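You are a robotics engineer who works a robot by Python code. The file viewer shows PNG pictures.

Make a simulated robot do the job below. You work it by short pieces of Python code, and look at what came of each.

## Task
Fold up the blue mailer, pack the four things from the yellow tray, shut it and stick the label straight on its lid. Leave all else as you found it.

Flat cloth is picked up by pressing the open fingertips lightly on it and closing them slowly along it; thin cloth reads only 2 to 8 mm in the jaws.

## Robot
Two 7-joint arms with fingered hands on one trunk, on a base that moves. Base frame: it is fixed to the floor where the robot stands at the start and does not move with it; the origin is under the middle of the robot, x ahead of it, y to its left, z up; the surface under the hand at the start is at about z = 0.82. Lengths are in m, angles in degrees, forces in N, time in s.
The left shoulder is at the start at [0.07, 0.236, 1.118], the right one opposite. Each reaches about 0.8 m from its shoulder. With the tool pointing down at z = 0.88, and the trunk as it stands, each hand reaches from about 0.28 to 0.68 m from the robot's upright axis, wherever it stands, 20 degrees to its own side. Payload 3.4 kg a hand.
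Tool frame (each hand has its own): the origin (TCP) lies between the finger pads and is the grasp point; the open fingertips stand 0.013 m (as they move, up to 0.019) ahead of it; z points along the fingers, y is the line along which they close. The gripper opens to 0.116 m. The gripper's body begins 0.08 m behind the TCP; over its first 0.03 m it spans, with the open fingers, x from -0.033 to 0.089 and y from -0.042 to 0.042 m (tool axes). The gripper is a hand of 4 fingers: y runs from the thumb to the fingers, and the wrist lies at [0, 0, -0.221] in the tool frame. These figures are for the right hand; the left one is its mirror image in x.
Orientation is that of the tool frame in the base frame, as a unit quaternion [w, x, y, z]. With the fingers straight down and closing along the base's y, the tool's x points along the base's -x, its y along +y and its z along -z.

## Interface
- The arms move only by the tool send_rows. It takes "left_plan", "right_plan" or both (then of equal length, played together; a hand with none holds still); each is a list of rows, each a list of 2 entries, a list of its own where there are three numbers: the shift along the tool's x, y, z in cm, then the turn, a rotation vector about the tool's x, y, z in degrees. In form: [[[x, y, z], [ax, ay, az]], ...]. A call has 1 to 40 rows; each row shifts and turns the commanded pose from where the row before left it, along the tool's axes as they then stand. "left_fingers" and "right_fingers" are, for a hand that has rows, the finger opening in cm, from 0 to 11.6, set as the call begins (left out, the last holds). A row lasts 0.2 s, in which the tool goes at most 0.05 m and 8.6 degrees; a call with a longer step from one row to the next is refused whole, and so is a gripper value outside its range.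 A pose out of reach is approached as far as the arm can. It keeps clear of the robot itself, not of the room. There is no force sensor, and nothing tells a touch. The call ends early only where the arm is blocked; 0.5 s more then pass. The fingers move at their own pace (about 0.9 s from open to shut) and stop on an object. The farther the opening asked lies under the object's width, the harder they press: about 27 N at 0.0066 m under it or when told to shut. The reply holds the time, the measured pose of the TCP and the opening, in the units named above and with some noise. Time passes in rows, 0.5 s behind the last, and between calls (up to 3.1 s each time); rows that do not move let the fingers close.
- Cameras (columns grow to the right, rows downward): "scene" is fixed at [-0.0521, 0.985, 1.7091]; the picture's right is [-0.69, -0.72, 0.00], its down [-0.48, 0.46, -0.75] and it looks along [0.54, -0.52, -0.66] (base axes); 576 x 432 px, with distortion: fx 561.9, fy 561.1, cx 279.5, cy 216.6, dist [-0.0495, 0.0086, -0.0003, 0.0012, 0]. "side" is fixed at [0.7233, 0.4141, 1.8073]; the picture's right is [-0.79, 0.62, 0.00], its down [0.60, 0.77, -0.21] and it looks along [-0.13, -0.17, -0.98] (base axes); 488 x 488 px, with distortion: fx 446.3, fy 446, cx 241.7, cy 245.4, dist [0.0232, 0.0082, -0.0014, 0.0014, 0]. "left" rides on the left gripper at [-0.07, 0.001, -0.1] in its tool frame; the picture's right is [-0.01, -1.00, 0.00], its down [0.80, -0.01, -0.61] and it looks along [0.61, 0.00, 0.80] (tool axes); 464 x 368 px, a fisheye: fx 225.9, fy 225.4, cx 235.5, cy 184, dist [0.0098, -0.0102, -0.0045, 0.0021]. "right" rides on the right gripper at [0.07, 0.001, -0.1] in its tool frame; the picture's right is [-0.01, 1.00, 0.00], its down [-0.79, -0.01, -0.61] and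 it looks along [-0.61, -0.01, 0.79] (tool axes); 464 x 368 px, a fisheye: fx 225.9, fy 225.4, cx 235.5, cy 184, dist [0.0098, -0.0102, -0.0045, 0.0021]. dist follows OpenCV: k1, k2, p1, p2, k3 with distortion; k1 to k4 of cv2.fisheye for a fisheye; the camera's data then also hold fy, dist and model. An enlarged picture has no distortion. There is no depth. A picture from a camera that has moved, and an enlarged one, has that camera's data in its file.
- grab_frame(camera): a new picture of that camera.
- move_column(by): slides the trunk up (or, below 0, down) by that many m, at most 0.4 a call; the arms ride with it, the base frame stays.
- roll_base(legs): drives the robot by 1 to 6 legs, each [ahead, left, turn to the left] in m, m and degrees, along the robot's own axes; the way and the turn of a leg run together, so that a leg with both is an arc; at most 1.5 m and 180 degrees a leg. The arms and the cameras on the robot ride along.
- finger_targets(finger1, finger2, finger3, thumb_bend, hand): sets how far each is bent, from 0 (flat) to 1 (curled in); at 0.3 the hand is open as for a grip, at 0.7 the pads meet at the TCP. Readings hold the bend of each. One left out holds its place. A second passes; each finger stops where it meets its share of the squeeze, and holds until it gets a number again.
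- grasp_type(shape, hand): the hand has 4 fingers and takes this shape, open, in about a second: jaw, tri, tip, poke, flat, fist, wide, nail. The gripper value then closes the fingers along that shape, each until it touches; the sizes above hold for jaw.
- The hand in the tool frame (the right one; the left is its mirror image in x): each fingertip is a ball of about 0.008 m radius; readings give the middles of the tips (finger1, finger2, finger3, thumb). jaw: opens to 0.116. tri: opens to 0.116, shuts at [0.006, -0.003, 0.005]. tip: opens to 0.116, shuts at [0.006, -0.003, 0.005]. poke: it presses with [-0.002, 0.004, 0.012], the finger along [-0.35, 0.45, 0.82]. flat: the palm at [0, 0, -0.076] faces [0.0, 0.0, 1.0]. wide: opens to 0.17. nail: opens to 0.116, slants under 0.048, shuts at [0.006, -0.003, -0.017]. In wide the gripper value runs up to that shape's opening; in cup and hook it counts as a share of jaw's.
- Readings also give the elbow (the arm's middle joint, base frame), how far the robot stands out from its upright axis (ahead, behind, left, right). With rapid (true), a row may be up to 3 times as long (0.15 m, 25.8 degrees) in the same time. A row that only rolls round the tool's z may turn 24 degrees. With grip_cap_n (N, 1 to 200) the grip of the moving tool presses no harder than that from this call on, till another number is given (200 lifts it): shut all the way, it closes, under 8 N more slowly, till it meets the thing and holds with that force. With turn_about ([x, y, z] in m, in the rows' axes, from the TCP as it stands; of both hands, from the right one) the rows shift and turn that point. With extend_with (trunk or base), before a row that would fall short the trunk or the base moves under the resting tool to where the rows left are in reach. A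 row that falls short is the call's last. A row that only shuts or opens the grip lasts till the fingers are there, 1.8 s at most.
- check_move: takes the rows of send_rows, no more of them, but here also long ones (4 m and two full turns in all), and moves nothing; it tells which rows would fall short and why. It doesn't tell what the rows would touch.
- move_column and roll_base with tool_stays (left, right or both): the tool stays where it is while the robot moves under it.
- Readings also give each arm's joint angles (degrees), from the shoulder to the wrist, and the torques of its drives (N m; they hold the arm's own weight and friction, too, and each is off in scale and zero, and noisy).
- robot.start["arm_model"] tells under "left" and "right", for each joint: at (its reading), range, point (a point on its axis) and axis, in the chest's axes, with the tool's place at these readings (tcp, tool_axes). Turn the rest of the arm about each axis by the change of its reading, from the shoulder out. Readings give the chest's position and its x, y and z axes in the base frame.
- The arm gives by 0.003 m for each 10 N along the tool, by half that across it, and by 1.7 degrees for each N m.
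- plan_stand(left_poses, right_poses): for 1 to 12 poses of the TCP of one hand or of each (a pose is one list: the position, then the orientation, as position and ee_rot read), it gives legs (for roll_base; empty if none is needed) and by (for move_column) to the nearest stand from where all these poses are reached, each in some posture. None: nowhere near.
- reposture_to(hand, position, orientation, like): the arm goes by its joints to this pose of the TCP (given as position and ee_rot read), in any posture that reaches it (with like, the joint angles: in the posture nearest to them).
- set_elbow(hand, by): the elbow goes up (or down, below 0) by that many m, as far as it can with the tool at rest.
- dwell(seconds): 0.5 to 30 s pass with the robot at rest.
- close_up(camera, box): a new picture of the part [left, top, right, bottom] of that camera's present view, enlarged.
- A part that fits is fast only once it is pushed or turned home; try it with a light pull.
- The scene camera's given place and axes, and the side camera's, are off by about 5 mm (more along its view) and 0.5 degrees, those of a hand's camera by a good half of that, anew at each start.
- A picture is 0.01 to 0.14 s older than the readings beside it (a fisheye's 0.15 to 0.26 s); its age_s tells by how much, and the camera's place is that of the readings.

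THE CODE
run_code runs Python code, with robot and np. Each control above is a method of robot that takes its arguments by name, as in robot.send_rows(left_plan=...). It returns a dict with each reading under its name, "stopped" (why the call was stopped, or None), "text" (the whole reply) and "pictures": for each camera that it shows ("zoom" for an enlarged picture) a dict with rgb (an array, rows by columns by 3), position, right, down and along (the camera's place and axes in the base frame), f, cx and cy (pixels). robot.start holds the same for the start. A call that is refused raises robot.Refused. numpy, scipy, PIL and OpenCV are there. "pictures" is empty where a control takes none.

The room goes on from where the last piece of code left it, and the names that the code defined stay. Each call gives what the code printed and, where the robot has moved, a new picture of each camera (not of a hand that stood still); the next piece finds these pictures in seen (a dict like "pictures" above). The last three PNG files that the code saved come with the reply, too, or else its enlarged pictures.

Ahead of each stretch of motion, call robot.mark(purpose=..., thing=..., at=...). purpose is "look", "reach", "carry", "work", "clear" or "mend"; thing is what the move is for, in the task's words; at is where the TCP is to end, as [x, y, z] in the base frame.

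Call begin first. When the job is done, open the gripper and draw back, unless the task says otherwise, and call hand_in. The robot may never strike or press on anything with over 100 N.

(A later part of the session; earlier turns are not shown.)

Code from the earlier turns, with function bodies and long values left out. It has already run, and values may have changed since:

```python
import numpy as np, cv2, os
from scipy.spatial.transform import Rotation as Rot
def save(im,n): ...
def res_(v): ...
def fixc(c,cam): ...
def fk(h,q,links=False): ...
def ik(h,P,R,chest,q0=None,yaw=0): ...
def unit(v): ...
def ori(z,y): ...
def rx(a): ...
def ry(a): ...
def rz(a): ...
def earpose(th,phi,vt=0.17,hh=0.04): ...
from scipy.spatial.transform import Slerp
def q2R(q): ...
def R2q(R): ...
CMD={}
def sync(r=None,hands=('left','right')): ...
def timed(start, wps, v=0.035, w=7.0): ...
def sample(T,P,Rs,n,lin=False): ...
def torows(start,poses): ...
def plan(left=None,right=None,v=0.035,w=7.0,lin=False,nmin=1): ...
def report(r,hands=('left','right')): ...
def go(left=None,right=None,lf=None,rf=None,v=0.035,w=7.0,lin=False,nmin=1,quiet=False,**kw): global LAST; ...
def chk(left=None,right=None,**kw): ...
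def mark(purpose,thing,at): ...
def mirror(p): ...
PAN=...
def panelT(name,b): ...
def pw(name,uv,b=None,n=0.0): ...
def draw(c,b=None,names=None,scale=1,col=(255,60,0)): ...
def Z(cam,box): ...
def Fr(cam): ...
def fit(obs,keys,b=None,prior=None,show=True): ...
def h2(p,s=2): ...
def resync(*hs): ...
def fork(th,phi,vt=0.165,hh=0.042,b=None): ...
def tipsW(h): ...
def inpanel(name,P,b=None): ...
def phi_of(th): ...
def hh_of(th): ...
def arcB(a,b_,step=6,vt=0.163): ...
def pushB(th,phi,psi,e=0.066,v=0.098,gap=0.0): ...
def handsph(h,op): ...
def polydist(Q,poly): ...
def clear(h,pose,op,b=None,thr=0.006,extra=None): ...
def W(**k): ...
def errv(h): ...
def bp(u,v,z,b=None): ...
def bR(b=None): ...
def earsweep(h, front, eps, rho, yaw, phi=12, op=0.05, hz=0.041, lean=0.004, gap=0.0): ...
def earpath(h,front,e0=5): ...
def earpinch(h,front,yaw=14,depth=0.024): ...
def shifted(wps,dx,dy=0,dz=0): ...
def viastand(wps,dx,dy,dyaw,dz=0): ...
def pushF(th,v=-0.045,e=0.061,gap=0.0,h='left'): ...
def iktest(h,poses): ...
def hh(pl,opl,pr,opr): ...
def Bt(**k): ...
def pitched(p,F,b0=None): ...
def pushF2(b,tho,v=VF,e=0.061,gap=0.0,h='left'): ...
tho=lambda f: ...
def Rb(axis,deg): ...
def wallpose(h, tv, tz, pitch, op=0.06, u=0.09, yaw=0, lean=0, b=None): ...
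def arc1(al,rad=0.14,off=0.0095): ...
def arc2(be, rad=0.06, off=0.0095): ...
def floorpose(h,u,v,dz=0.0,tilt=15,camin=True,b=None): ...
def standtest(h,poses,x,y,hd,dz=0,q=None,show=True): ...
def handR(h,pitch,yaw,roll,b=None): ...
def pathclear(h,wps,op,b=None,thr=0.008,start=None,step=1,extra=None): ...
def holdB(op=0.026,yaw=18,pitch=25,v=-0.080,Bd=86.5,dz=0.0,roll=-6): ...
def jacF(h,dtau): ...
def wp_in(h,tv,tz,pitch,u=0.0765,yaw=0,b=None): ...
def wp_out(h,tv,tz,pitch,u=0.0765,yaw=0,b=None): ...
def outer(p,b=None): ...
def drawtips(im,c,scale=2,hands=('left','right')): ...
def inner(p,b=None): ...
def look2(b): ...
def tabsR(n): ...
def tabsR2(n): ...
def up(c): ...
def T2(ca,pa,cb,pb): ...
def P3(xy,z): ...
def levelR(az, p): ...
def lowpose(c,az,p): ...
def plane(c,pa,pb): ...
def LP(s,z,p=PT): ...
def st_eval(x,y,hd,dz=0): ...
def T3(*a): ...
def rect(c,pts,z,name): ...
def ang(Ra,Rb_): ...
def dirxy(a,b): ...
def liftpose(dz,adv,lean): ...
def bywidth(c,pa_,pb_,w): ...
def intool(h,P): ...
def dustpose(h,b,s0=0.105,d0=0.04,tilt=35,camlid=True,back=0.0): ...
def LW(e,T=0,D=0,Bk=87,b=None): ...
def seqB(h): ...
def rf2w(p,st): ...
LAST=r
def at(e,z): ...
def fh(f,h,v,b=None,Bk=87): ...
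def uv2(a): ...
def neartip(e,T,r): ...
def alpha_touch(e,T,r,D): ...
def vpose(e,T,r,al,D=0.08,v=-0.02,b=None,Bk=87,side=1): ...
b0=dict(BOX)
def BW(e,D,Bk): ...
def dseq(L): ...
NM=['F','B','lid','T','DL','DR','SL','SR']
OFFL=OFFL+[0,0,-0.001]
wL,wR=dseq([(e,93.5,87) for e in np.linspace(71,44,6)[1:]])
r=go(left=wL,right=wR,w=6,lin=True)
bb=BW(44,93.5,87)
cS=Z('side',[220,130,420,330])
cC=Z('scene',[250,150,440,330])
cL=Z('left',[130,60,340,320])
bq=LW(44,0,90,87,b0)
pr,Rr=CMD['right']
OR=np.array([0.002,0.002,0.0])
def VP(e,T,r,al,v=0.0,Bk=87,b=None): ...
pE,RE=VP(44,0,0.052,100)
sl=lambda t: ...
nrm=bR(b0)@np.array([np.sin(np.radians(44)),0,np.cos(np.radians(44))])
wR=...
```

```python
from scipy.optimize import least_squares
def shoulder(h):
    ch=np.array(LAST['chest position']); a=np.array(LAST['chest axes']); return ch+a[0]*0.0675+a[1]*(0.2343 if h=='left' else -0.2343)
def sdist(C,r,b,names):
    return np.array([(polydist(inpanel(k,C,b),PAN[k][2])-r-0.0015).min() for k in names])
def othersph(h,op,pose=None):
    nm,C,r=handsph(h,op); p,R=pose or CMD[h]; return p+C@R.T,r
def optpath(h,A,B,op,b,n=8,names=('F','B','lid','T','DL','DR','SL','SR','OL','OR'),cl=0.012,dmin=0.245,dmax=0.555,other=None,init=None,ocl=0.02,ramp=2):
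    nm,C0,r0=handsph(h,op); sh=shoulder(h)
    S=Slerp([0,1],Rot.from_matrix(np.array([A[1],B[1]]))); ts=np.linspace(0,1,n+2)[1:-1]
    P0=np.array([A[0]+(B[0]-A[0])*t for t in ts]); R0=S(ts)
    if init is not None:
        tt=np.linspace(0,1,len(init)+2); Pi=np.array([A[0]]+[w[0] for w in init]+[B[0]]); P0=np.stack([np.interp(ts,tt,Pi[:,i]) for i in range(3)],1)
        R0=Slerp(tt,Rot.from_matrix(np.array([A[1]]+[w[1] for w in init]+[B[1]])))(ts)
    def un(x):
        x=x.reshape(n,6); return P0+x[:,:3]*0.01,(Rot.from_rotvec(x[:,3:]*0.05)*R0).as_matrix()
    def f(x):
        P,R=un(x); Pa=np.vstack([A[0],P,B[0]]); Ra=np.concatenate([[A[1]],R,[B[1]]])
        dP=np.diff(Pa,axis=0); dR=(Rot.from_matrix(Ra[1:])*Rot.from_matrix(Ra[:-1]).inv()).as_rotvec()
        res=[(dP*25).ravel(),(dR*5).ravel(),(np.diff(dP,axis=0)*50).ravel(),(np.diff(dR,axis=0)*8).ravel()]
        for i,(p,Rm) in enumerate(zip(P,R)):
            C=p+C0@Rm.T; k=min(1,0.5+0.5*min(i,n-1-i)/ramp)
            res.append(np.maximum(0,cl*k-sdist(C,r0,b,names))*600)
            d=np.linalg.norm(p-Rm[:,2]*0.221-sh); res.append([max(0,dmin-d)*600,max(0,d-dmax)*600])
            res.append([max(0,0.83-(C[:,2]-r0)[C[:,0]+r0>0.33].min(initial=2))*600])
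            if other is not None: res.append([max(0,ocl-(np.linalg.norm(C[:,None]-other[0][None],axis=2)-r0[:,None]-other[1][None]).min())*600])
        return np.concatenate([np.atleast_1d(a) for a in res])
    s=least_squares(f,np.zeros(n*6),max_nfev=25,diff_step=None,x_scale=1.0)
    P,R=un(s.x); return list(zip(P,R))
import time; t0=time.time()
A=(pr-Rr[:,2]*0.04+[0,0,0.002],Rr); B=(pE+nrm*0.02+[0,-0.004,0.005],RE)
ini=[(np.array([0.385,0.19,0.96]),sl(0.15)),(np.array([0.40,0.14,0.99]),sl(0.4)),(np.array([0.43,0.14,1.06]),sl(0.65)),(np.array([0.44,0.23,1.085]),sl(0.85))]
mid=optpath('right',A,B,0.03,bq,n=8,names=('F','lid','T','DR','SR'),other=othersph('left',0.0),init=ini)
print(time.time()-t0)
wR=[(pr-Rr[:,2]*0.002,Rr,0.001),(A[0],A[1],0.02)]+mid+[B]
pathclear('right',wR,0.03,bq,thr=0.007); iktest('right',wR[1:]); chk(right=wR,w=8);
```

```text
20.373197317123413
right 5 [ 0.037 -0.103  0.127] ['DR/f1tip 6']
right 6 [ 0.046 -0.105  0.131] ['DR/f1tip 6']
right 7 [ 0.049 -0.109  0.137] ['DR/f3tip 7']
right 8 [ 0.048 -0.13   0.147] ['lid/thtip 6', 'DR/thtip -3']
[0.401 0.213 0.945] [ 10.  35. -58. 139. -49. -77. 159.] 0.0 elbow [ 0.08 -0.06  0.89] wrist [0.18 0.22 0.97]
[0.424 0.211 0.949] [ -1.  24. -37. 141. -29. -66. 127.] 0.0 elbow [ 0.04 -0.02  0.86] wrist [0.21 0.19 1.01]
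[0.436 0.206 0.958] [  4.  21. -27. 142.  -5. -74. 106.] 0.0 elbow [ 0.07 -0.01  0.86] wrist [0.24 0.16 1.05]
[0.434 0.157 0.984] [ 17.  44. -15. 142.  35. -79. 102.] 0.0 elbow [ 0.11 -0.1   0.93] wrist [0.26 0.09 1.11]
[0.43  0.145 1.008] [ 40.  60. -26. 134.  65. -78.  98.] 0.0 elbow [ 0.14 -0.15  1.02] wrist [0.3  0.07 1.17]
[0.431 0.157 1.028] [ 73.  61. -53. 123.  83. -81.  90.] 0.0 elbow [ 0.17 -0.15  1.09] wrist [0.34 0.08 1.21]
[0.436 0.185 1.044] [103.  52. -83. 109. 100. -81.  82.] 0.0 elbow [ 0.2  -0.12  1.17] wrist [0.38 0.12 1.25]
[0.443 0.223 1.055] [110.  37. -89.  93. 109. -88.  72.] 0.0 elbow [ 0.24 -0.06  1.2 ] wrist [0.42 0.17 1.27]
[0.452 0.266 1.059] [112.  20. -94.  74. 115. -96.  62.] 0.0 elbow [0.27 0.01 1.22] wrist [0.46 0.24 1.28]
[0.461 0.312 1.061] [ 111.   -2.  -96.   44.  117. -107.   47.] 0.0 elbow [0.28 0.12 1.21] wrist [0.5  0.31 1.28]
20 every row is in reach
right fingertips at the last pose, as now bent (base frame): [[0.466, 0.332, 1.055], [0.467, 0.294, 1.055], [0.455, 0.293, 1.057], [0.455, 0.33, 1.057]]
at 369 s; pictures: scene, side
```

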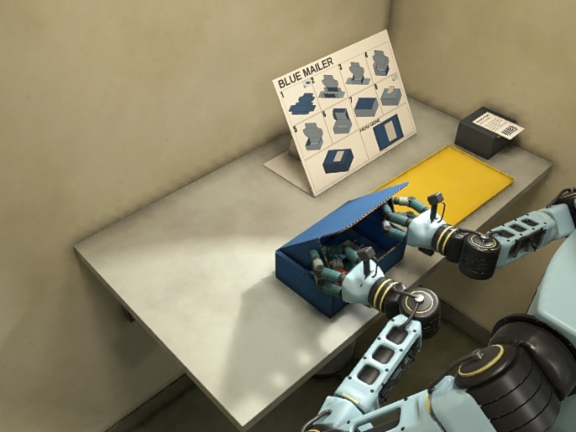

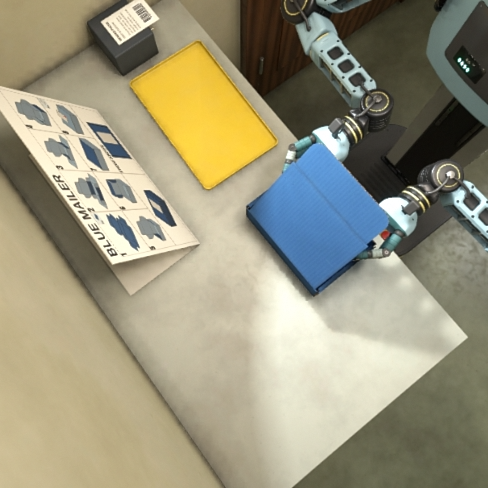

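```python
def Rp(pitch,yaw,roll=0,h='right'):
    z=rz(yaw)@np.array([np.cos(np.radians(pitch)),0,-np.sin(np.radians(pitch))]); xu=rz(yaw)@np.array([np.sin(np.radians(pitch)),0,np.cos(np.radians(pitch))])
    x=xu*(1 if h=='right' else -1); return np.stack([x,np.cross(z,x),z],1)@Rb([0,0,1],roll)
print(ang(Rp(7,4),Rr),[round(ang(Rp(50,20,ro),mid[3][1])) for ro in(-40,-20,0,20,40)])
wR=[(pr-Rr[:,2]*0.002,Rr,0.001),(np.array([0.405,0.213,0.945]),Rp(10,1),0.02),(np.array([0.392,0.203,0.953]),Rp(22,-8,-5)),(np.array([0.396,0.176,0.964]),Rp(38,-8,-15)),(np.array([0.414,0.148,0.987]),Rp(50,8,-25))]+[(m[0]+np.array(d),m[1]) for m,d in zip(mid[4:],[(0,-0.006,0),(0,-0.004,0.008),(0,0,0.012),(0,0,0.01)])]+[B]
pathclear('right',wR,0.024,bq,thr=0.009); iktest('right',wR[1:]); chk(right=wR,w=8);
PS,RW,n=plan(right=wR,w=8); oL=othersph('left',0.0); nm,C0,r0=handsph('right',0.024)
print([round(float((np.linalg.norm((p+C0@R.T)[:,None]-oL[0][None],axis=2)-r0[:,None]-oL[1][None]).min()),3) for p,R in PS['right']])
```

```text
6.061904315537928 [16, 10, 27, 47, 66]
right 0 [ 0.053 -0.102  0.117] ['DR/f2tip 5']
right 1 [ 0.051 -0.102  0.117] ['DR/f2tip 5']
right 2 [ 0.033 -0.101  0.12 ] ['DR/f2tip 4']
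right 3 [ 0.016 -0.101  0.124] ['DR/f2tip 9']
[0.405 0.213 0.945] [ 15.  38. -59. 140. -41. -78. 157.] 0.0 elbow [ 0.09 -0.07  0.9 ] wrist [0.19 0.21 0.98]
[0.392 0.203 0.953] [ -1.  12. -44. 142. -43. -86. 124.] 0.0 elbow [0.04 0.04 0.85] wrist [0.19 0.23 1.04]
[0.396 0.176 0.964] [   6.   -3.  -31.  143.  -30. -103.   94.] 0.0 elbow [0.07 0.11 0.85] wrist [0.22 0.2  1.1 ]
[0.414 0.148 0.987] [  18.  -23.   -6.  139.  -21. -115.   47.] 3.0 elbow [0.12 0.19 0.89] wrist [0.27 0.13 1.15]
[0.431 0.151 1.028] [  25.  -23.    5.  133.   -3. -115.   29.] 34.9 elbow [0.15 0.18 0.9 ] wrist [0.3  0.1  1.15]
[0.436 0.181 1.052] [  30.  -23.   -1.  125.   -7. -115.   27.] 55.5 elbow [0.17 0.19 0.92] wrist [0.33 0.13 1.17]
[0.443 0.223 1.067] [  38.  -23.   -5.  111.   -7. -115.   26.] 74.8 elbow [0.2  0.19 0.94] wrist [0.37 0.18 1.19]
[0.452 0.266 1.069] [ 108.   20.  -86.   72.  110. -100.   63.] 0.0 elbow [0.27 0.02 1.21] wrist [0.46 0.24 1.29]
[0.461 0.312 1.061] [ 111.   -2.  -96.   44.  117. -107.   47.] 0.0 elbow [0.28 0.12 1.21] wrist [0.5  0.31 1.28]
22 right hand would fall short: row 7, 9, 10, 11, 12, 13, 14, 15 (row 7: joint 4 at its end (1 is at the shoulder); short by 0.007 m and 4.0 degrees; another posture of the arm reaches the last pose; with extend_with the robot looks for a place from which the rows are in reach)
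right fingertips at the last pose, as now bent (base frame): [[0.466, 0.332, 1.055], [0.467, 0.294, 1.055], [0.455, 0.293, 1.057], [0.454, 0.33, 1.057]]
[0.081, 0.081, 0.086, 0.091, 0.084, 0.087, 0.11, 0.133, 0.153, 0.166, 0.178, 0.185, 0.193, 0.197, 0.2, 0.197, 0.184, 0.17, 0.154, 0.136, 0.119, 0.099]
at 369 s; pictures: scene, side
```

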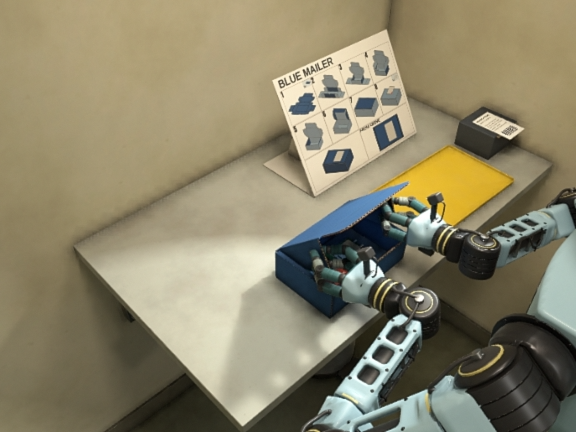

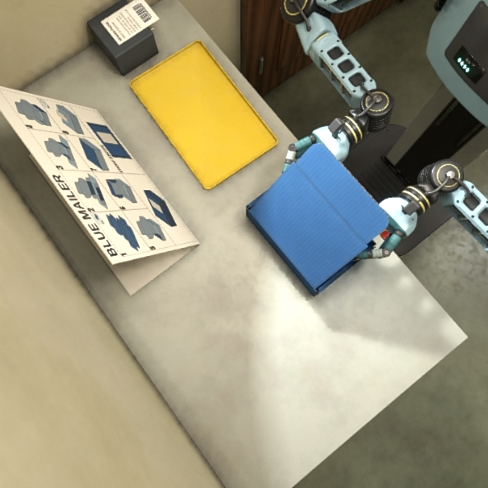

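```python
wR=[(pr-Rr[:,2]*0.002,Rr,0.001),(np.array([0.405,0.212,0.943]),Rp(4,5),0.02),(np.array([0.390,0.192,0.945]),Rp(1,16,-3)),(np.array([0.402,0.157,0.955]),Rp(6,34,-5)),(np.array([0.425,0.142,0.995]),Rp(26,48,-5)),(np.array([0.437,0.165,1.045]),Rp(50,62,-3)),(np.array([0.448,0.235,1.07]),Rp(72,85,0)@np.eye(3)),B]
print([round(ang(wR[i][1],wR[i+1][1])) for i in range(len(wR)-1)])
pathclear('right',wR,0.024,bq,thr=0.009); iktest('right',wR[1:]); chk(right=wR,w=8);
```

```text
[8, 12, 19, 24, 27, 30, 22]
right 0 [ 0.053 -0.102  0.117] ['DR/f2tip 5']
right 1 [ 0.051 -0.102  0.117] ['DR/f2tip 5']
right 2 [ 0.033 -0.102  0.12 ] ['DR/f2tip 5']
right 3 [ 0.014 -0.102  0.122] ['DR/f2tip 9']
[0.405 0.212 0.943] [ 10.  42. -57. 139. -48. -68. 163.] 0.0 elbow [ 0.07 -0.09  0.91] wrist [0.18 0.19 0.96]
[0.39  0.192 0.945] [ -9.  53. -39. 143. -51. -45. 167.] 0.0 elbow [ 0.02 -0.13  0.94] wrist [0.18 0.13 0.95]
[0.402 0.157 0.955] [-28.  52.   1. 141.  30. -14. 100.] 0.0 elbow [-0.03 -0.14  0.96] wrist [0.22 0.03 0.98]
[0.425 0.142 0.995] [-15.  95.   7. 132. 101. -17.  71.] 0.0 elbow [ 0.06 -0.19  1.14] wrist [ 0.29 -0.01  1.09]
[0.437 0.165 1.045] [-38. 120.  47. 114. 129. -48.  61.] 0.0 elbow [ 0.13 -0.15  1.23] wrist [0.37 0.04 1.21]
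[0.448 0.235 1.07 ] [-55. 147.  70.  87. 129. -78.  54.] 0.0 elbow [ 0.23 -0.05  1.25] wrist [0.44 0.17 1.28]
[0.461 0.312 1.061] [-66. 147.  84.  92. 117. -82.  60.] 62.7 elbow [ 0.25 -0.05  1.22] wrist [0.42 0.2  1.26]
21 right hand would fall short: row 6 (row 6: joint 4, 7 at its end (1 is at the shoulder); short by 0.009 m and 4.0 degrees; another posture of the arm reaches the last pose; with extend_with the robot looks for a place from which the rows are in reach)
right fingertips at the last pose, as now bent (base frame): [[0.466, 0.332, 1.055], [0.467, 0.294, 1.055], [0.455, 0.294, 1.057], [0.455, 0.331, 1.057]]
at 369 s; pictures: scene, side
```

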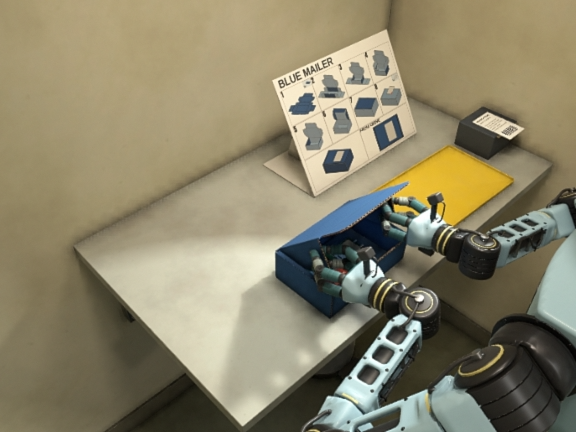

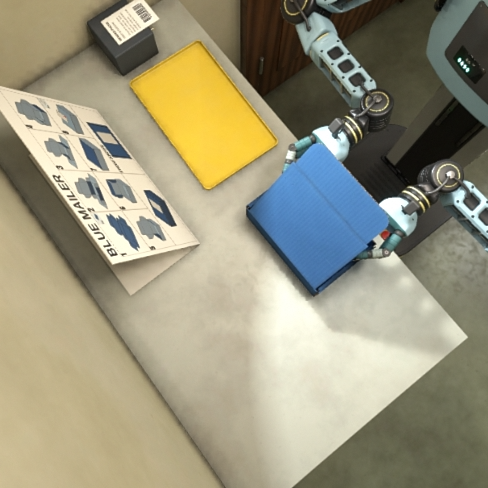

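```python
wR=[(pr-Rr[:,2]*0.002,Rr,0.001),(np.array([0.407,0.212,0.942]),Rp(2,4,-4),0.02),(np.array([0.394,0.192,0.943]),Rp(-3,10,-12)),(np.array([0.405,0.152,0.95]),Rp(2,20,-18)),(np.array([0.43,0.128,0.975]),Rp(24,28,-20)),(np.array([0.44,0.15,1.035]),Rp(52,42,-20)),(np.array([0.448,0.23,1.07]),Rp(74,80,-5)),B]
print([round(ang(wR[i][1],wR[i+1][1])) for i in range(len(wR)-1)],[round(float(np.linalg.norm(w[0]-w[1][:,2]*0.221-shoulder('right'))),3) for w in wR])
pathclear('right',wR,0.024,bq,thr=0.009); iktest('right',wR[1:]); 
more=[VP(44,0,0.052,100),VP(44,50,0.05,95),VP(36,80,0.045,88),VP(28,102,0.04,78),VP(20,102,0.04,70)]
chk(right=wR,w=8); chk(right=wR+more,w=8);
```

```text
[10, 11, 13, 24, 31, 33, 21] [0.286, 0.264, 0.255, 0.241, 0.243, 0.332, 0.456, 0.555]
right 0 [ 0.053 -0.102  0.117] ['DR/f2tip 5']
right 1 [ 0.051 -0.102  0.117] ['DR/f2tip 5']
right 2 [ 0.033 -0.102  0.119] ['DR/f1tip 5']
[0.407 0.212 0.942] [  9.  41. -57. 137. -52. -67. 160.] 0.0 elbow [ 0.07 -0.08  0.9 ] wrist [0.19 0.2  0.95]
[0.394 0.192 0.943] [-14.  41. -37. 139. -62. -45. 156.] 0.0 elbow [-0.01 -0.09  0.9 ] wrist [0.18 0.15 0.93]
[0.405 0.152 0.95 ] [-28.  38.  -8. 143. -18. -21. 117.] 0.0 elbow [-0.06 -0.09  0.91] wrist [0.2  0.08 0.96]
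[0.43  0.128 0.975] [ -8.  46.   4. 142.  44. -55.  81.] 0.0 elbow [ 0.02 -0.12  0.93] wrist [0.25 0.03 1.07]
[0.44  0.15  1.035] [ 64.  62. -44. 122.  83. -79.  83.] 0.0 elbow [ 0.16 -0.15  1.08] wrist [0.34 0.06 1.21]
[0.448 0.23  1.07 ] [109.  35. -88.  87. 112. -89.  61.] 0.0 elbow [ 0.25 -0.05  1.2 ] wrist [0.44 0.17 1.28]
[0.461 0.312 1.061] [ 111.   -2.  -96.   44.  117. -107.   47.] 0.0 elbow [0.28 0.12 1.21] wrist [0.5  0.31 1.28]
21 right hand would fall short: row 8, 9, 10, 11, 12, 13, 14, 15, 16, 17, 18, 19, 20, 21 (row 8: joint 4, 7 at its end (1 is at the shoulder); short by 0.013 m and 6.0 degrees; another posture of the arm reaches the last pose; with extend_with the robot looks for a place from which the rows are in reach)
right fingertips at the last pose, as now bent (base frame): [[0.466, 0.332, 1.055], [0.466, 0.294, 1.055], [0.455, 0.293, 1.057], [0.454, 0.33, 1.057]]
26 right hand would fall short: row 8, 9, 10, 11, 12, 13, 14, 15, 16, 17, 18, 19, 20 (row 8: joint 4, 7 at its end (1 is at the shoulder); short by 0.016 m and 7.0 degrees; another posture of the arm reaches the last pose; with extend_with the robot looks for a place from which the rows are in reach)
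right fingertips at the last pose, as now bent (base frame): [[0.432, 0.335, 0.925], [0.432, 0.297, 0.925], [0.421, 0.297, 0.921], [0.421, 0.334, 0.921]]
at 369 s; pictures: scene, side
```

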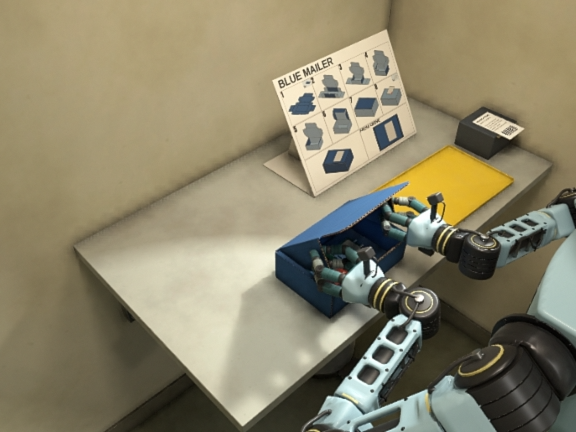

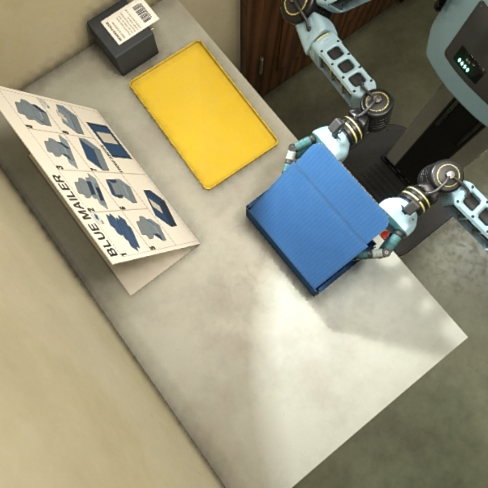

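```python
wR=[(pr-Rr[:,2]*0.002,Rr,0.001),(np.array([0.422,0.213,0.948]),Rp(24,2,-4),0.02),(np.array([0.399,0.208,0.962]),Rp(44,2,-8)),(np.array([0.402,0.178,0.974]),Rp(50,8,-10)),(np.array([0.42,0.148,1.0]),Rp(55,25,-12)),(np.array([0.438,0.16,1.045]),Rp(62,50,-12)),(np.array([0.448,0.235,1.072]),Rp(78,85,-3)),B]
print([round(ang(wR[i][1],wR[i+1][1])) for i in range(len(wR)-1)],[round(float(np.linalg.norm(w[0]-w[1][:,2]*0.221-shoulder('right'))),3) for w in wR])
pathclear('right',wR,0.024,bq,thr=0.009)
chk(right=wR,w=8); chk(right=wR+more,w=8);
```

```text
[19, 20, 10, 19, 26, 31, 16] [0.286, 0.249, 0.251, 0.254, 0.292, 0.371, 0.468, 0.555]
right 0 [ 0.053 -0.102  0.117] ['DR/f2tip 5']
right 1 [ 0.051 -0.102  0.117] ['DR/f2tip 5']
right 2 [ 0.048 -0.102  0.119] ['DR/f2tip 5']
right 3 [ 0.041 -0.101  0.123] ['DR/f1tip 4']
right 4 [ 0.034 -0.101  0.127] ['DR/f1tip 3']
right 5 [ 0.024 -0.101  0.131] ['DR/f1tip 3']
right 6 [ 0.015 -0.103  0.136] ['DR/f1tip 7']
20 every row is in reach
right fingertips at the last pose, as now bent (base frame): [[0.466, 0.332, 1.055], [0.467, 0.294, 1.055], [0.455, 0.294, 1.057], [0.454, 0.331, 1.057]]
26 every row is in reach
right fingertips at the last pose, as now bent (base frame): [[0.432, 0.335, 0.925], [0.433, 0.297, 0.925], [0.421, 0.297, 0.921], [0.421, 0.334, 0.921]]
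at 369 s; pictures: scene, side
```

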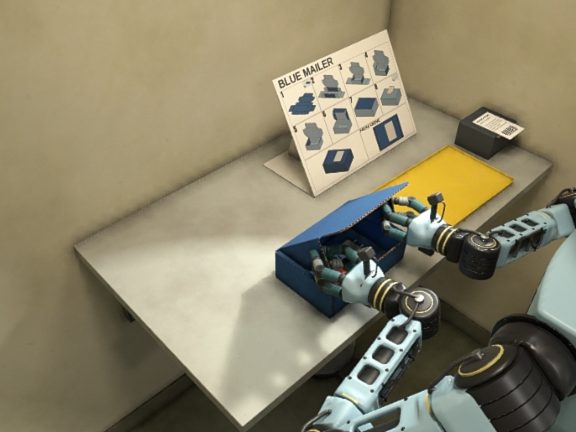

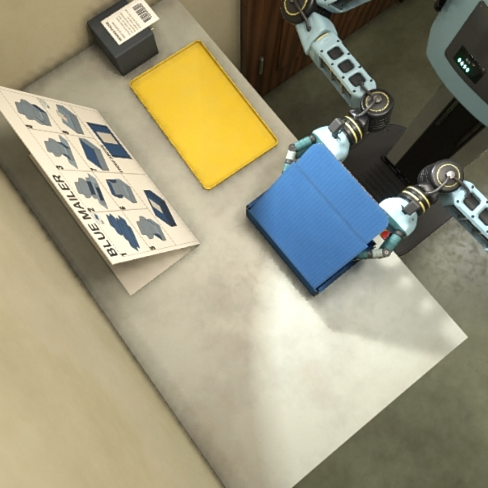

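```python
pathclear('right',wR,0.032,bq,thr=0.006)
mark('reach','tuck flap of the blue mailer',B[0])
r=go(right=wR,rf=3.2,w=7.5)
print(r['chest position'],r['right_elbow'],r['left_fingertips'])
cS=Z('side',[220,130,420,330]); cC=Z('scene',[250,150,440,330])
save(drawtips(draw(cS,bq,NM,2),cS),'a.png'); save(drawtips(draw(cC,bq,NM,2),cC),'b.png')
```

```text
rows 21
t 375.8 stopped None
  left [0.4374 0.4188 0.9392] err mm [ 0.  -1.   2.8] deg [-0.  -0.3  0.1] open 0.0 q [35, 39, -75, 132, -38, -87, 173]
  right [0.4609 0.3138 1.0575] err mm [-0.1  1.4 -3.1] deg [-0.2 -0.1 -0. ] open 0.0324 q [103, -1, -78, 46, 99, -114, 51]
[-0.0494, 0.3161, 1.1192] [0.2855, 0.1111, 1.1855] [[-0.0189, 0.0072, 0.0047], [0.0192, 0.006, 0.0041], [0.018, -0.006, 0.004], [-0.018, -0.0045, 0.0047]]
at 376 s; pictures: scene, right, side, a.png, b.png
```

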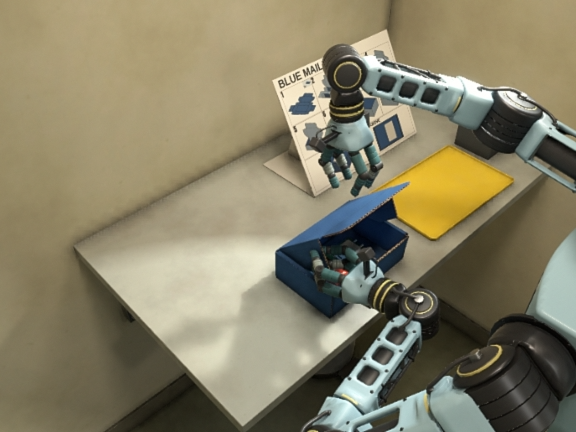

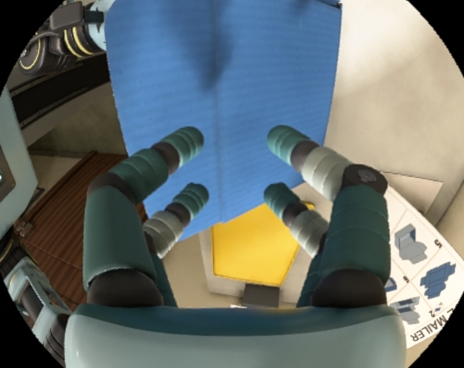

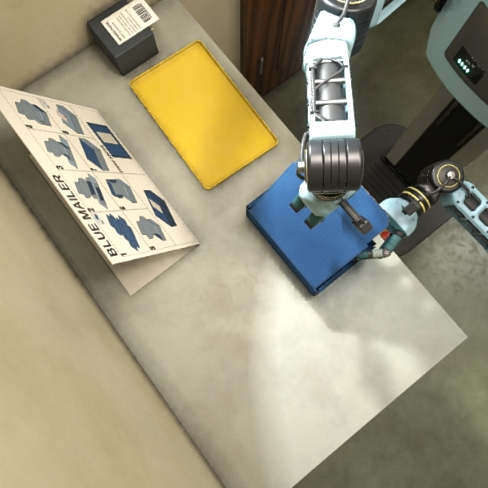

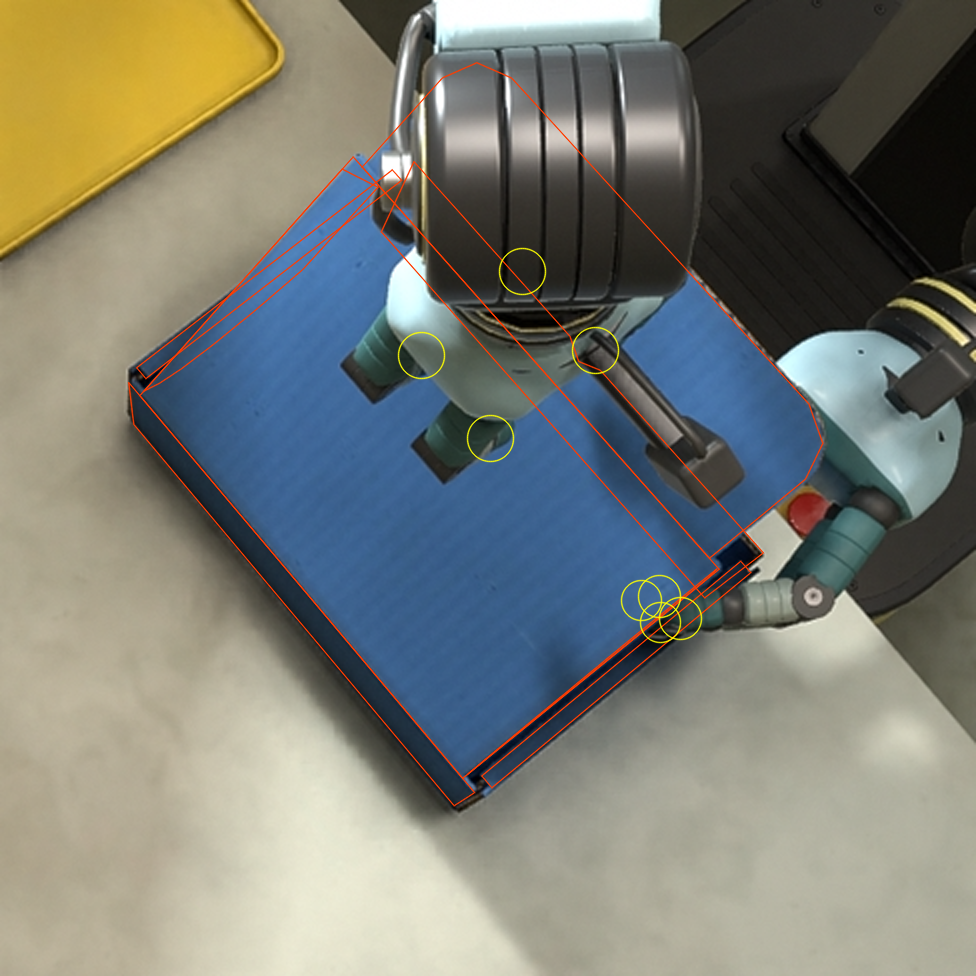

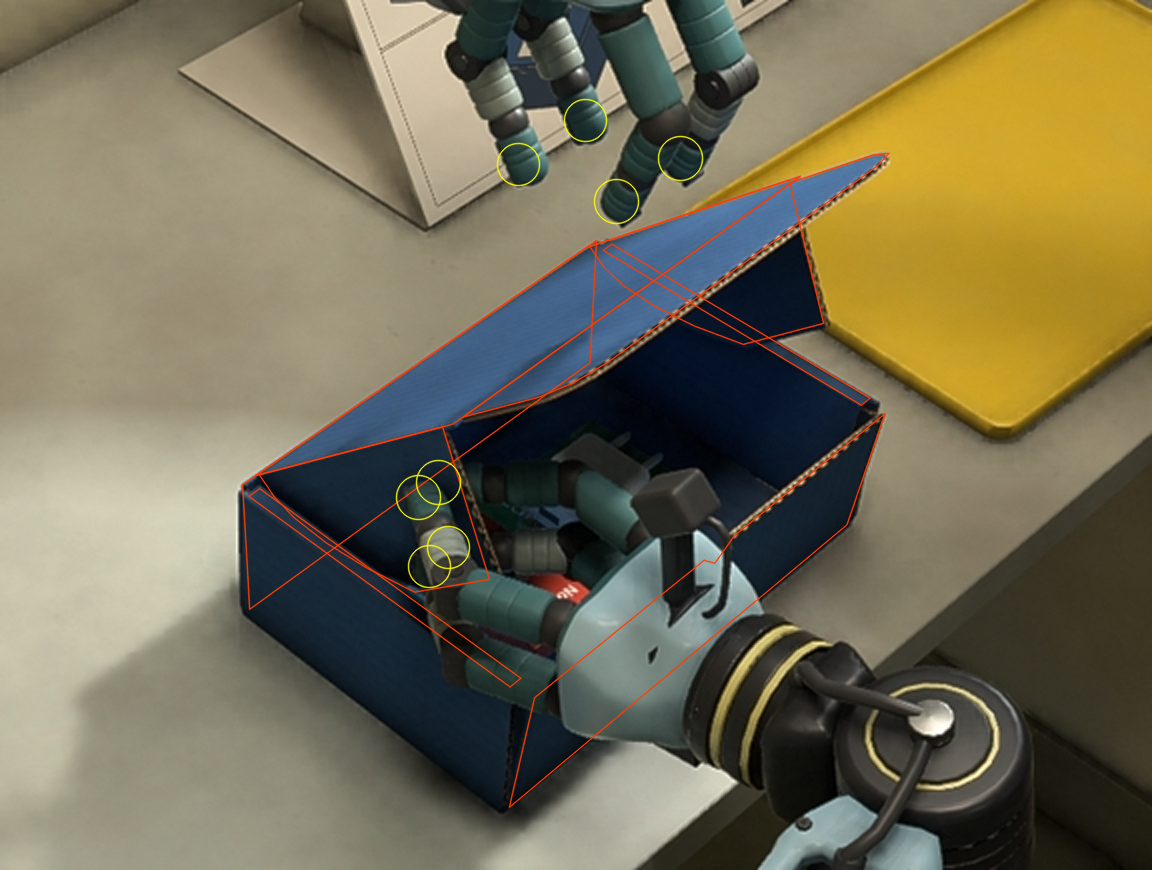

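```python
pLa=(np.array(LAST['left_position'])-OFFL*[1,1,0],q2R(LAST['left_ee_rot']))
for T in(45,50,55,60): print(T,[x for x in clear('left',pLa,0.003,LW(44,T,93,87,b0),0.02) if x.startswith('T')])
tauR0=np.array(LAST['right_joint torques']); tauL0=np.array(LAST['left_joint torques'])
wR=[(VP(44,0,0.052,97)[0]+nrm*0.003,VP(44,0,0.052,97)[1],0.012)]+[VP(44,T,0.052-0.002*T/50,97-5*T/50)+(0.007,) for T in(10,20,30,40,50)]
mark('work','tuck flap of the blue mailer',wR[-1][0])
r=go(right=wR,rf=6.4)
print(r['right_fingertips'],r['left_fingertips'],'FL',jacF('left',np.array(r['left_joint torques'])-tauL0).round(1),'FR',jacF('right',np.array(r['right_joint torques'])-tauR0).round(1))
bb=LW(44,50,91,87,b0)
cS=Z('side',[220,130,420,330]); cC=Z('scene',[250,150,440,330])
save(drawtips(draw(cS,bb,NM,2),cS),'a.png'); save(drawtips(draw(cC,bb,NM,2),cC),'b.png')
```

```text
45 ['T/palm 19']
50 ['T/thprox 13']
55 ['T/thprox 7']
60 ['T/thprox 1']
rows 9
t 378.1 stopped None
  left [0.436  0.4188 0.9373] err mm [-1.4 -1.   0.9] deg [ 0.2 -0.4  0.1] open 0.0 q [35, 39, -75, 132, -39, -87, 173]
  right [0.4263 0.3163 1.0091] err mm [-0.4  0.5  0.9] deg [ 0.3  0.4 -0.1] open 0.0639 q [101, 12, -84, 77, 101, -101, 66]
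[[0.019, 0.0398, 0.0049], [-0.0191, 0.04, 0.0048], [-0.0182, -0.0412, 0.0051], [0.0189, -0.0403, 0.0046]] [[-0.0189, 0.0072, 0.0047], [0.0192, 0.006, 0.0041], [0.018, -0.006, 0.004], [-0.0189, -0.0049, 0.0044]] FL [-1.1 -0.7 -8.4] FR [-0.2 -3.3  4.4]
at 378 s; pictures: scene, right, side, a.png, b.png
```

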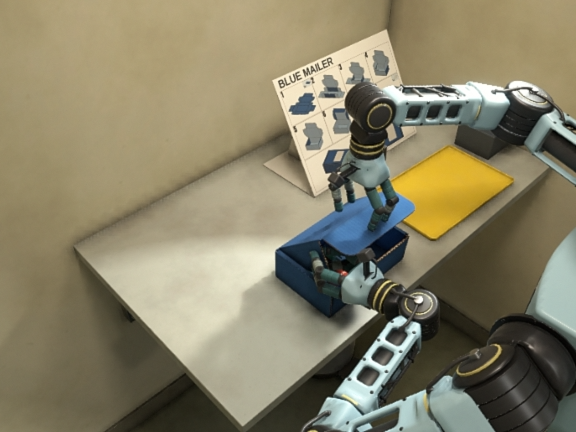

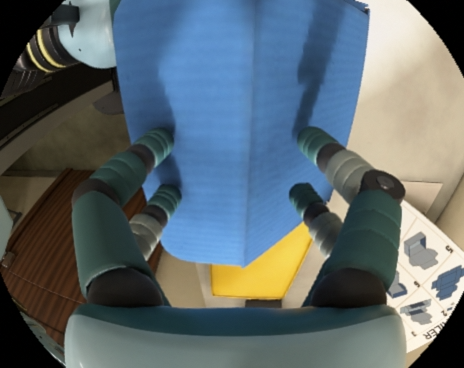

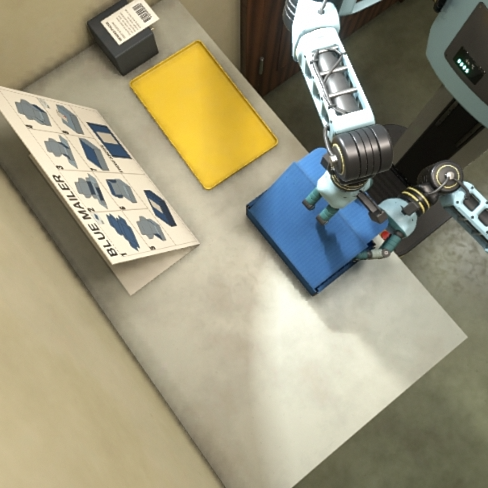

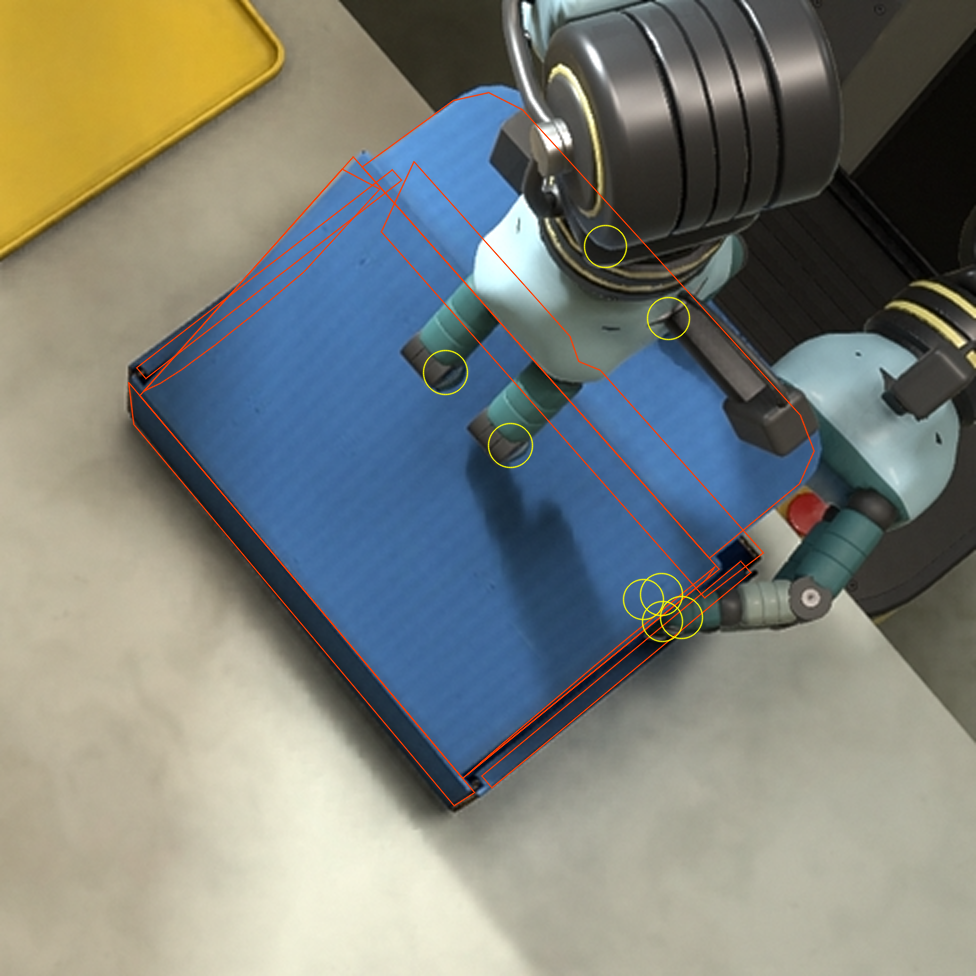

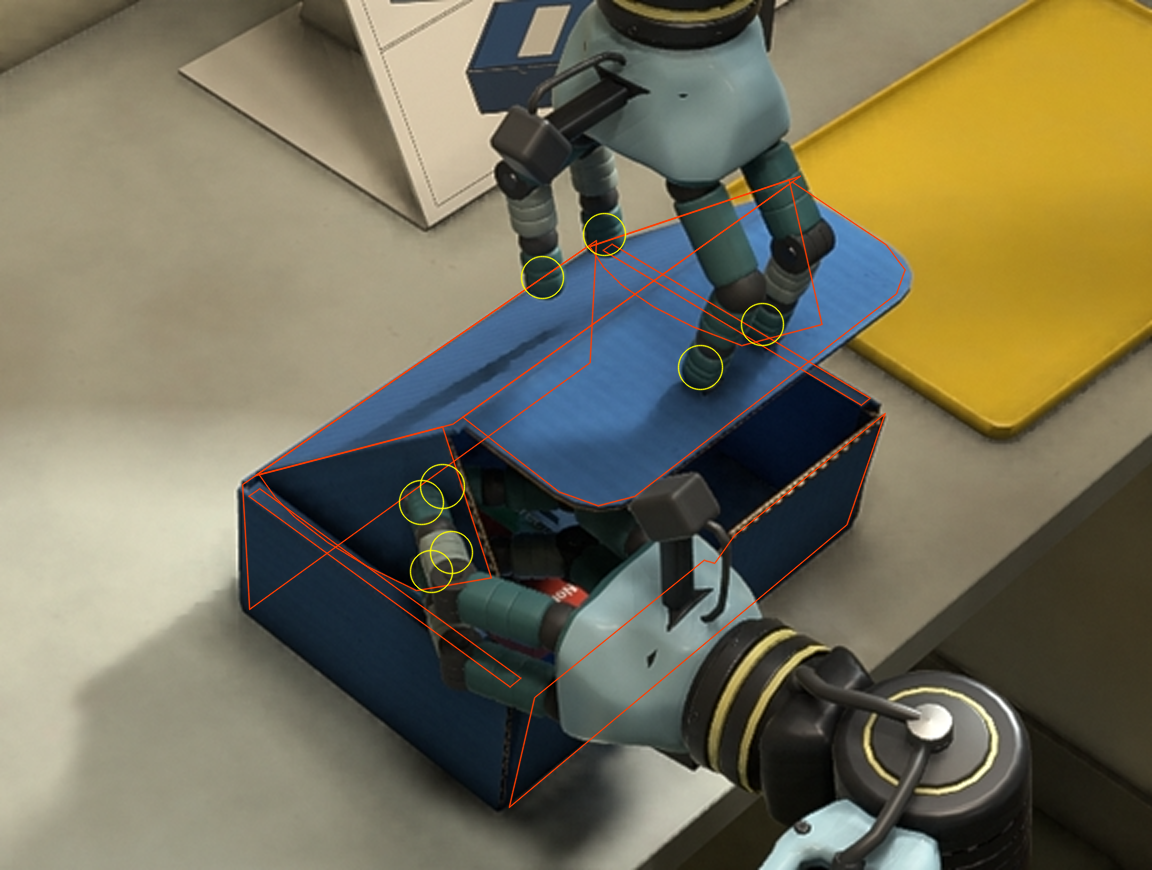

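```python
PAN['T']=(PAN['T'][0],PAN['T'][1],[[u+(0.002 if u>0.4 else 0),v] for u,v in PAN['T'][2]])
pl,Rl=CMD['left']
def stopR(lat=22,fw=5):
    a=unit(np.array([-np.tan(np.radians(fw)),np.tan(np.radians(lat)),1.0])); z=-a; x=np.array([-1.0,0,0]); x=unit(x-z*(x@z)); return bR(b0)@np.stack([x,np.cross(z,x),z],1)
Rs_=stopR(); nmL,CL,rL=handsph('left',0.026)
for du in(0.186,0.188,0.19,0.192):
    p=bp(du,0.04,0.055,b0); print(du,clear('left',(p,Rs_),0.026,bb,0.006),round(float(np.linalg.norm(p-Rs_[:,2]*0.221-shoulder('left'))),3))
pS=bp(0.198,0.045,0.057,b0)
wL=[(pl-Rl[:,2]*0.002,Rl,0.001),(np.array([0.397,0.421,0.939]),Rp(5,-1,0,'left'),0.02),(np.array([0.391,0.455,0.938]),Rp(5,7,3,'left')),(np.array([0.41,0.497,0.94]),Rp(14,10,6,'left')),(np.array([0.465,0.508,0.935]),Rp(40,5,8,'left')),(np.array([0.545,0.50,0.92]),Rp(64,-12,5,'left')),(np.array([0.588,0.44,0.895]),stopR(18,10)),(pS,Rs_,0.025)]
print([round(ang(wL[i][1],wL[i+1][1])) for i in range(len(wL)-1)],[round(float(np.linalg.norm(w[0]-w[1][:,2]*0.221-shoulder('left'))),3) for w in wL])
pathclear('left',wL,0.026,bb,thr=0.009); iktest('left',wL[1:]); chk(left=wL,w=7.5);
PS,RW,n=plan(left=wL,w=7.5); oR=othersph('right',0.064)
print([round(float((np.linalg.norm((p+CL@R.T)[:,None]-oR[0][None],axis=2)-rL[:,None]-oR[1][None]).min()),3) for p,R in PS['left']])
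```

```text
0.186 ['B/f2kn -6', 'lid/f2kn -6', 'DL/f2kn 4'] 0.546
0.188 ['B/f2kn -4', 'lid/f2kn -4', 'DL/f2kn 5'] 0.548
0.19 ['B/f2kn -2', 'lid/f2kn -2'] 0.55
0.192 ['B/f2kn 0', 'lid/f2kn 0'] 0.552
[5, 8, 10, 27, 28, 30, 6] [0.289, 0.259, 0.255, 0.238, 0.287, 0.432, 0.534, 0.557]
left 21 [0.198 0.045 0.057] ['B/f2kn 6', 'lid/f2kn 6']
[0.397 0.421 0.939] [  4.  36. -55. 139. -52. -69. 158.] 0.0 elbow [0.05 0.69 0.89] wrist [0.18 0.42 0.96]
[0.391 0.455 0.938] [-12.  26. -43. 139. -61. -64. 149.] 0.0 elbow [-0.01  0.65  0.87] wrist [0.17 0.43 0.96]
[0.41  0.497 0.94 ] [-16.  14. -27. 143. -43. -62. 125.] 0.0 elbow [-0.03  0.6   0.86] wrist [0.2  0.46 0.99]
[0.465 0.508 0.935] [ 10.   1. -13. 132. -11. -94.  95.] 0.0 elbow [0.09 0.55 0.86] wrist [0.3  0.49 1.08]
[0.545 0.5   0.92 ] [  42.   14.  -18.   95.   25. -105.   95.] 0.0 elbow [0.22 0.61 0.94] wrist [0.45 0.52 1.12]
[0.588 0.44  0.895] [ 63.  12. -33.  58.  50. -94. 116.] 0.0 elbow [0.27 0.59 1.02] wrist [0.55 0.51 1.1 ]
[0.583 0.361 0.879] [ 75.   9. -63.  44.  79. -81. 121.] 0.0 elbow [0.29 0.57 1.06] wrist [0.56 0.44 1.08]
21 every row is in reach
left fingertips at the last pose, as now bent (base frame): [[0.602, 0.365, 0.874], [0.564, 0.363, 0.872], [0.564, 0.352, 0.877], [0.602, 0.355, 0.88]]
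[0.042, 0.042, 0.043, 0.051, 0.072, 0.097, 0.105, 0.092, 0.083, 0.081, 0.076, 0.058, 0.053, 0.06, 0.069, 0.08, 0.089, 0.094, 0.088, 0.082, 0.075]
at 378 s; pictures: scene, side
```

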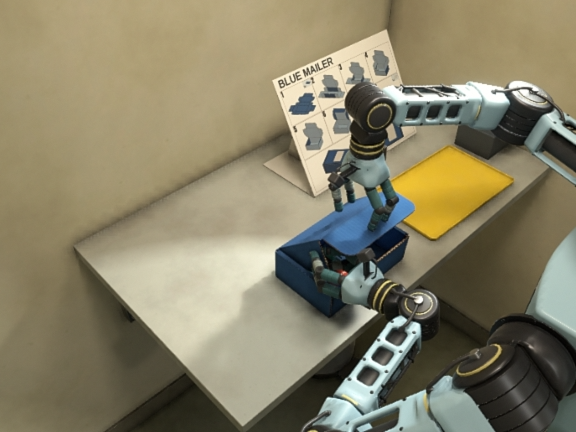

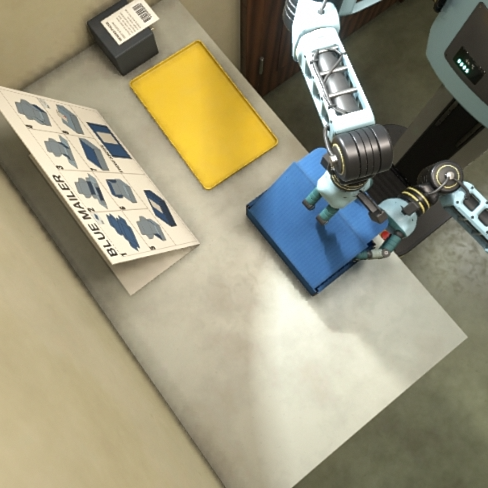

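```python
for rot in(-18,18):
    Rt=stopR(20,4)@Rb([0,0,1],rot)
    for du in(0.188,0.191,0.194):
        p=bp(du,0.04,0.056,b0); print(rot,du,clear('left',(p,Rt),0.026,bb,0.006),round(float(np.linalg.norm(p-Rt[:,2]*0.221-shoulder('left'))),3))
    C=inpanel('base',p+CL@Rt.T,b0); o=np.argsort(C[:,0]-rL)[:12]; print([(nmL[i],np.round(C[i],3).tolist()) for i in o if C[i,2]<0.095])
```

```text
-18 0.188 ['B/f2mid -10', 'lid/f2mid -11'] 0.553
-18 0.191 ['B/f2mid -8', 'lid/f2mid -8'] 0.556
-18 0.194 ['B/f2mid -5', 'lid/f2mid -5'] 0.558
[('f2kn', [0.161, 0.084, 0.083]), ('f2mid', [0.163, 0.078, 0.076])]
18 0.188 ['B/f3mid -7', 'lid/f3mid -7'] 0.553
18 0.191 ['B/f3mid -4', 'lid/f3mid -4'] 0.556
18 0.194 ['B/f3mid -1', 'lid/f3mid -1'] 0.558
[]
at 378 s; pictures: none, as the robot has not moved
```

```python
Rs_=stopR(20,4)@Rb([0,0,1],12)
for du in(0.190,0.192,0.194): print(du,clear('left',(bp(du,0.04,0.056,b0),Rs_),0.026,bb,0.006))
pS=bp(0.203,0.045,0.057,b0)
wL[-2]=(np.array([0.593,0.44,0.895]),stopR(17,10)@Rb([0,0,1],8)); wL[-1]=(pS,Rs_,0.025)
pathclear('left',wL,0.026,bb,thr=0.009); rr=chk(left=wL,w=7.5)
if 'every row' in rr['text']:
    mark('reach','back wall of the blue mailer',pS)
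    r=go(left=wL,lf=2.6,w=7.5)
    print(r['left_elbow'],r['chest position'],'FR',jacF('right',np.array(r['right_joint torques'])-tauR0).round(1))
    cS=Z('side',[220,130,420,330]); cC=Z('scene',[250,150,440,330])
    save(drawtips(draw(cS,bb,NM,2),cS),'a.png'); save(drawtips(draw(cC,bb,NM,2),cC),'b.png')
```

```text
0.19 ['B/f3mid -3', 'lid/f3mid -3']
0.192 ['B/f3mid -1', 'lid/f3mid -1']
0.194 ['B/f3mid 1', 'lid/f3mid 1']
21 every row is in reach
left fingertips at the last pose, as now bent (base frame): [[0.608, 0.362, 0.875], [0.571, 0.367, 0.87], [0.568, 0.356, 0.875], [0.606, 0.351, 0.88]]
rows 21
t 384.1 stopped None
  left [0.5893 0.3601 0.8802] err mm [ 1.4 -1.3  1.7] deg [ 0.2 -0.2 -0. ] open 0.0269 q [71, 0, -38, 39, 53, -90, 104]
  right [0.4269 0.3155 1.0073] err mm [ 0.2 -0.3 -0.9] deg [ 0.   0.1 -0.1] open 0.0634 q [101, 12, -84, 78, 100, -101, 67]
[0.2848, 0.5382, 1.0493] [-0.046, 0.3159, 1.119] FR [-1.  -3.4 -0.1]
at 384 s; pictures: scene, left, side, a.png, b.png
```

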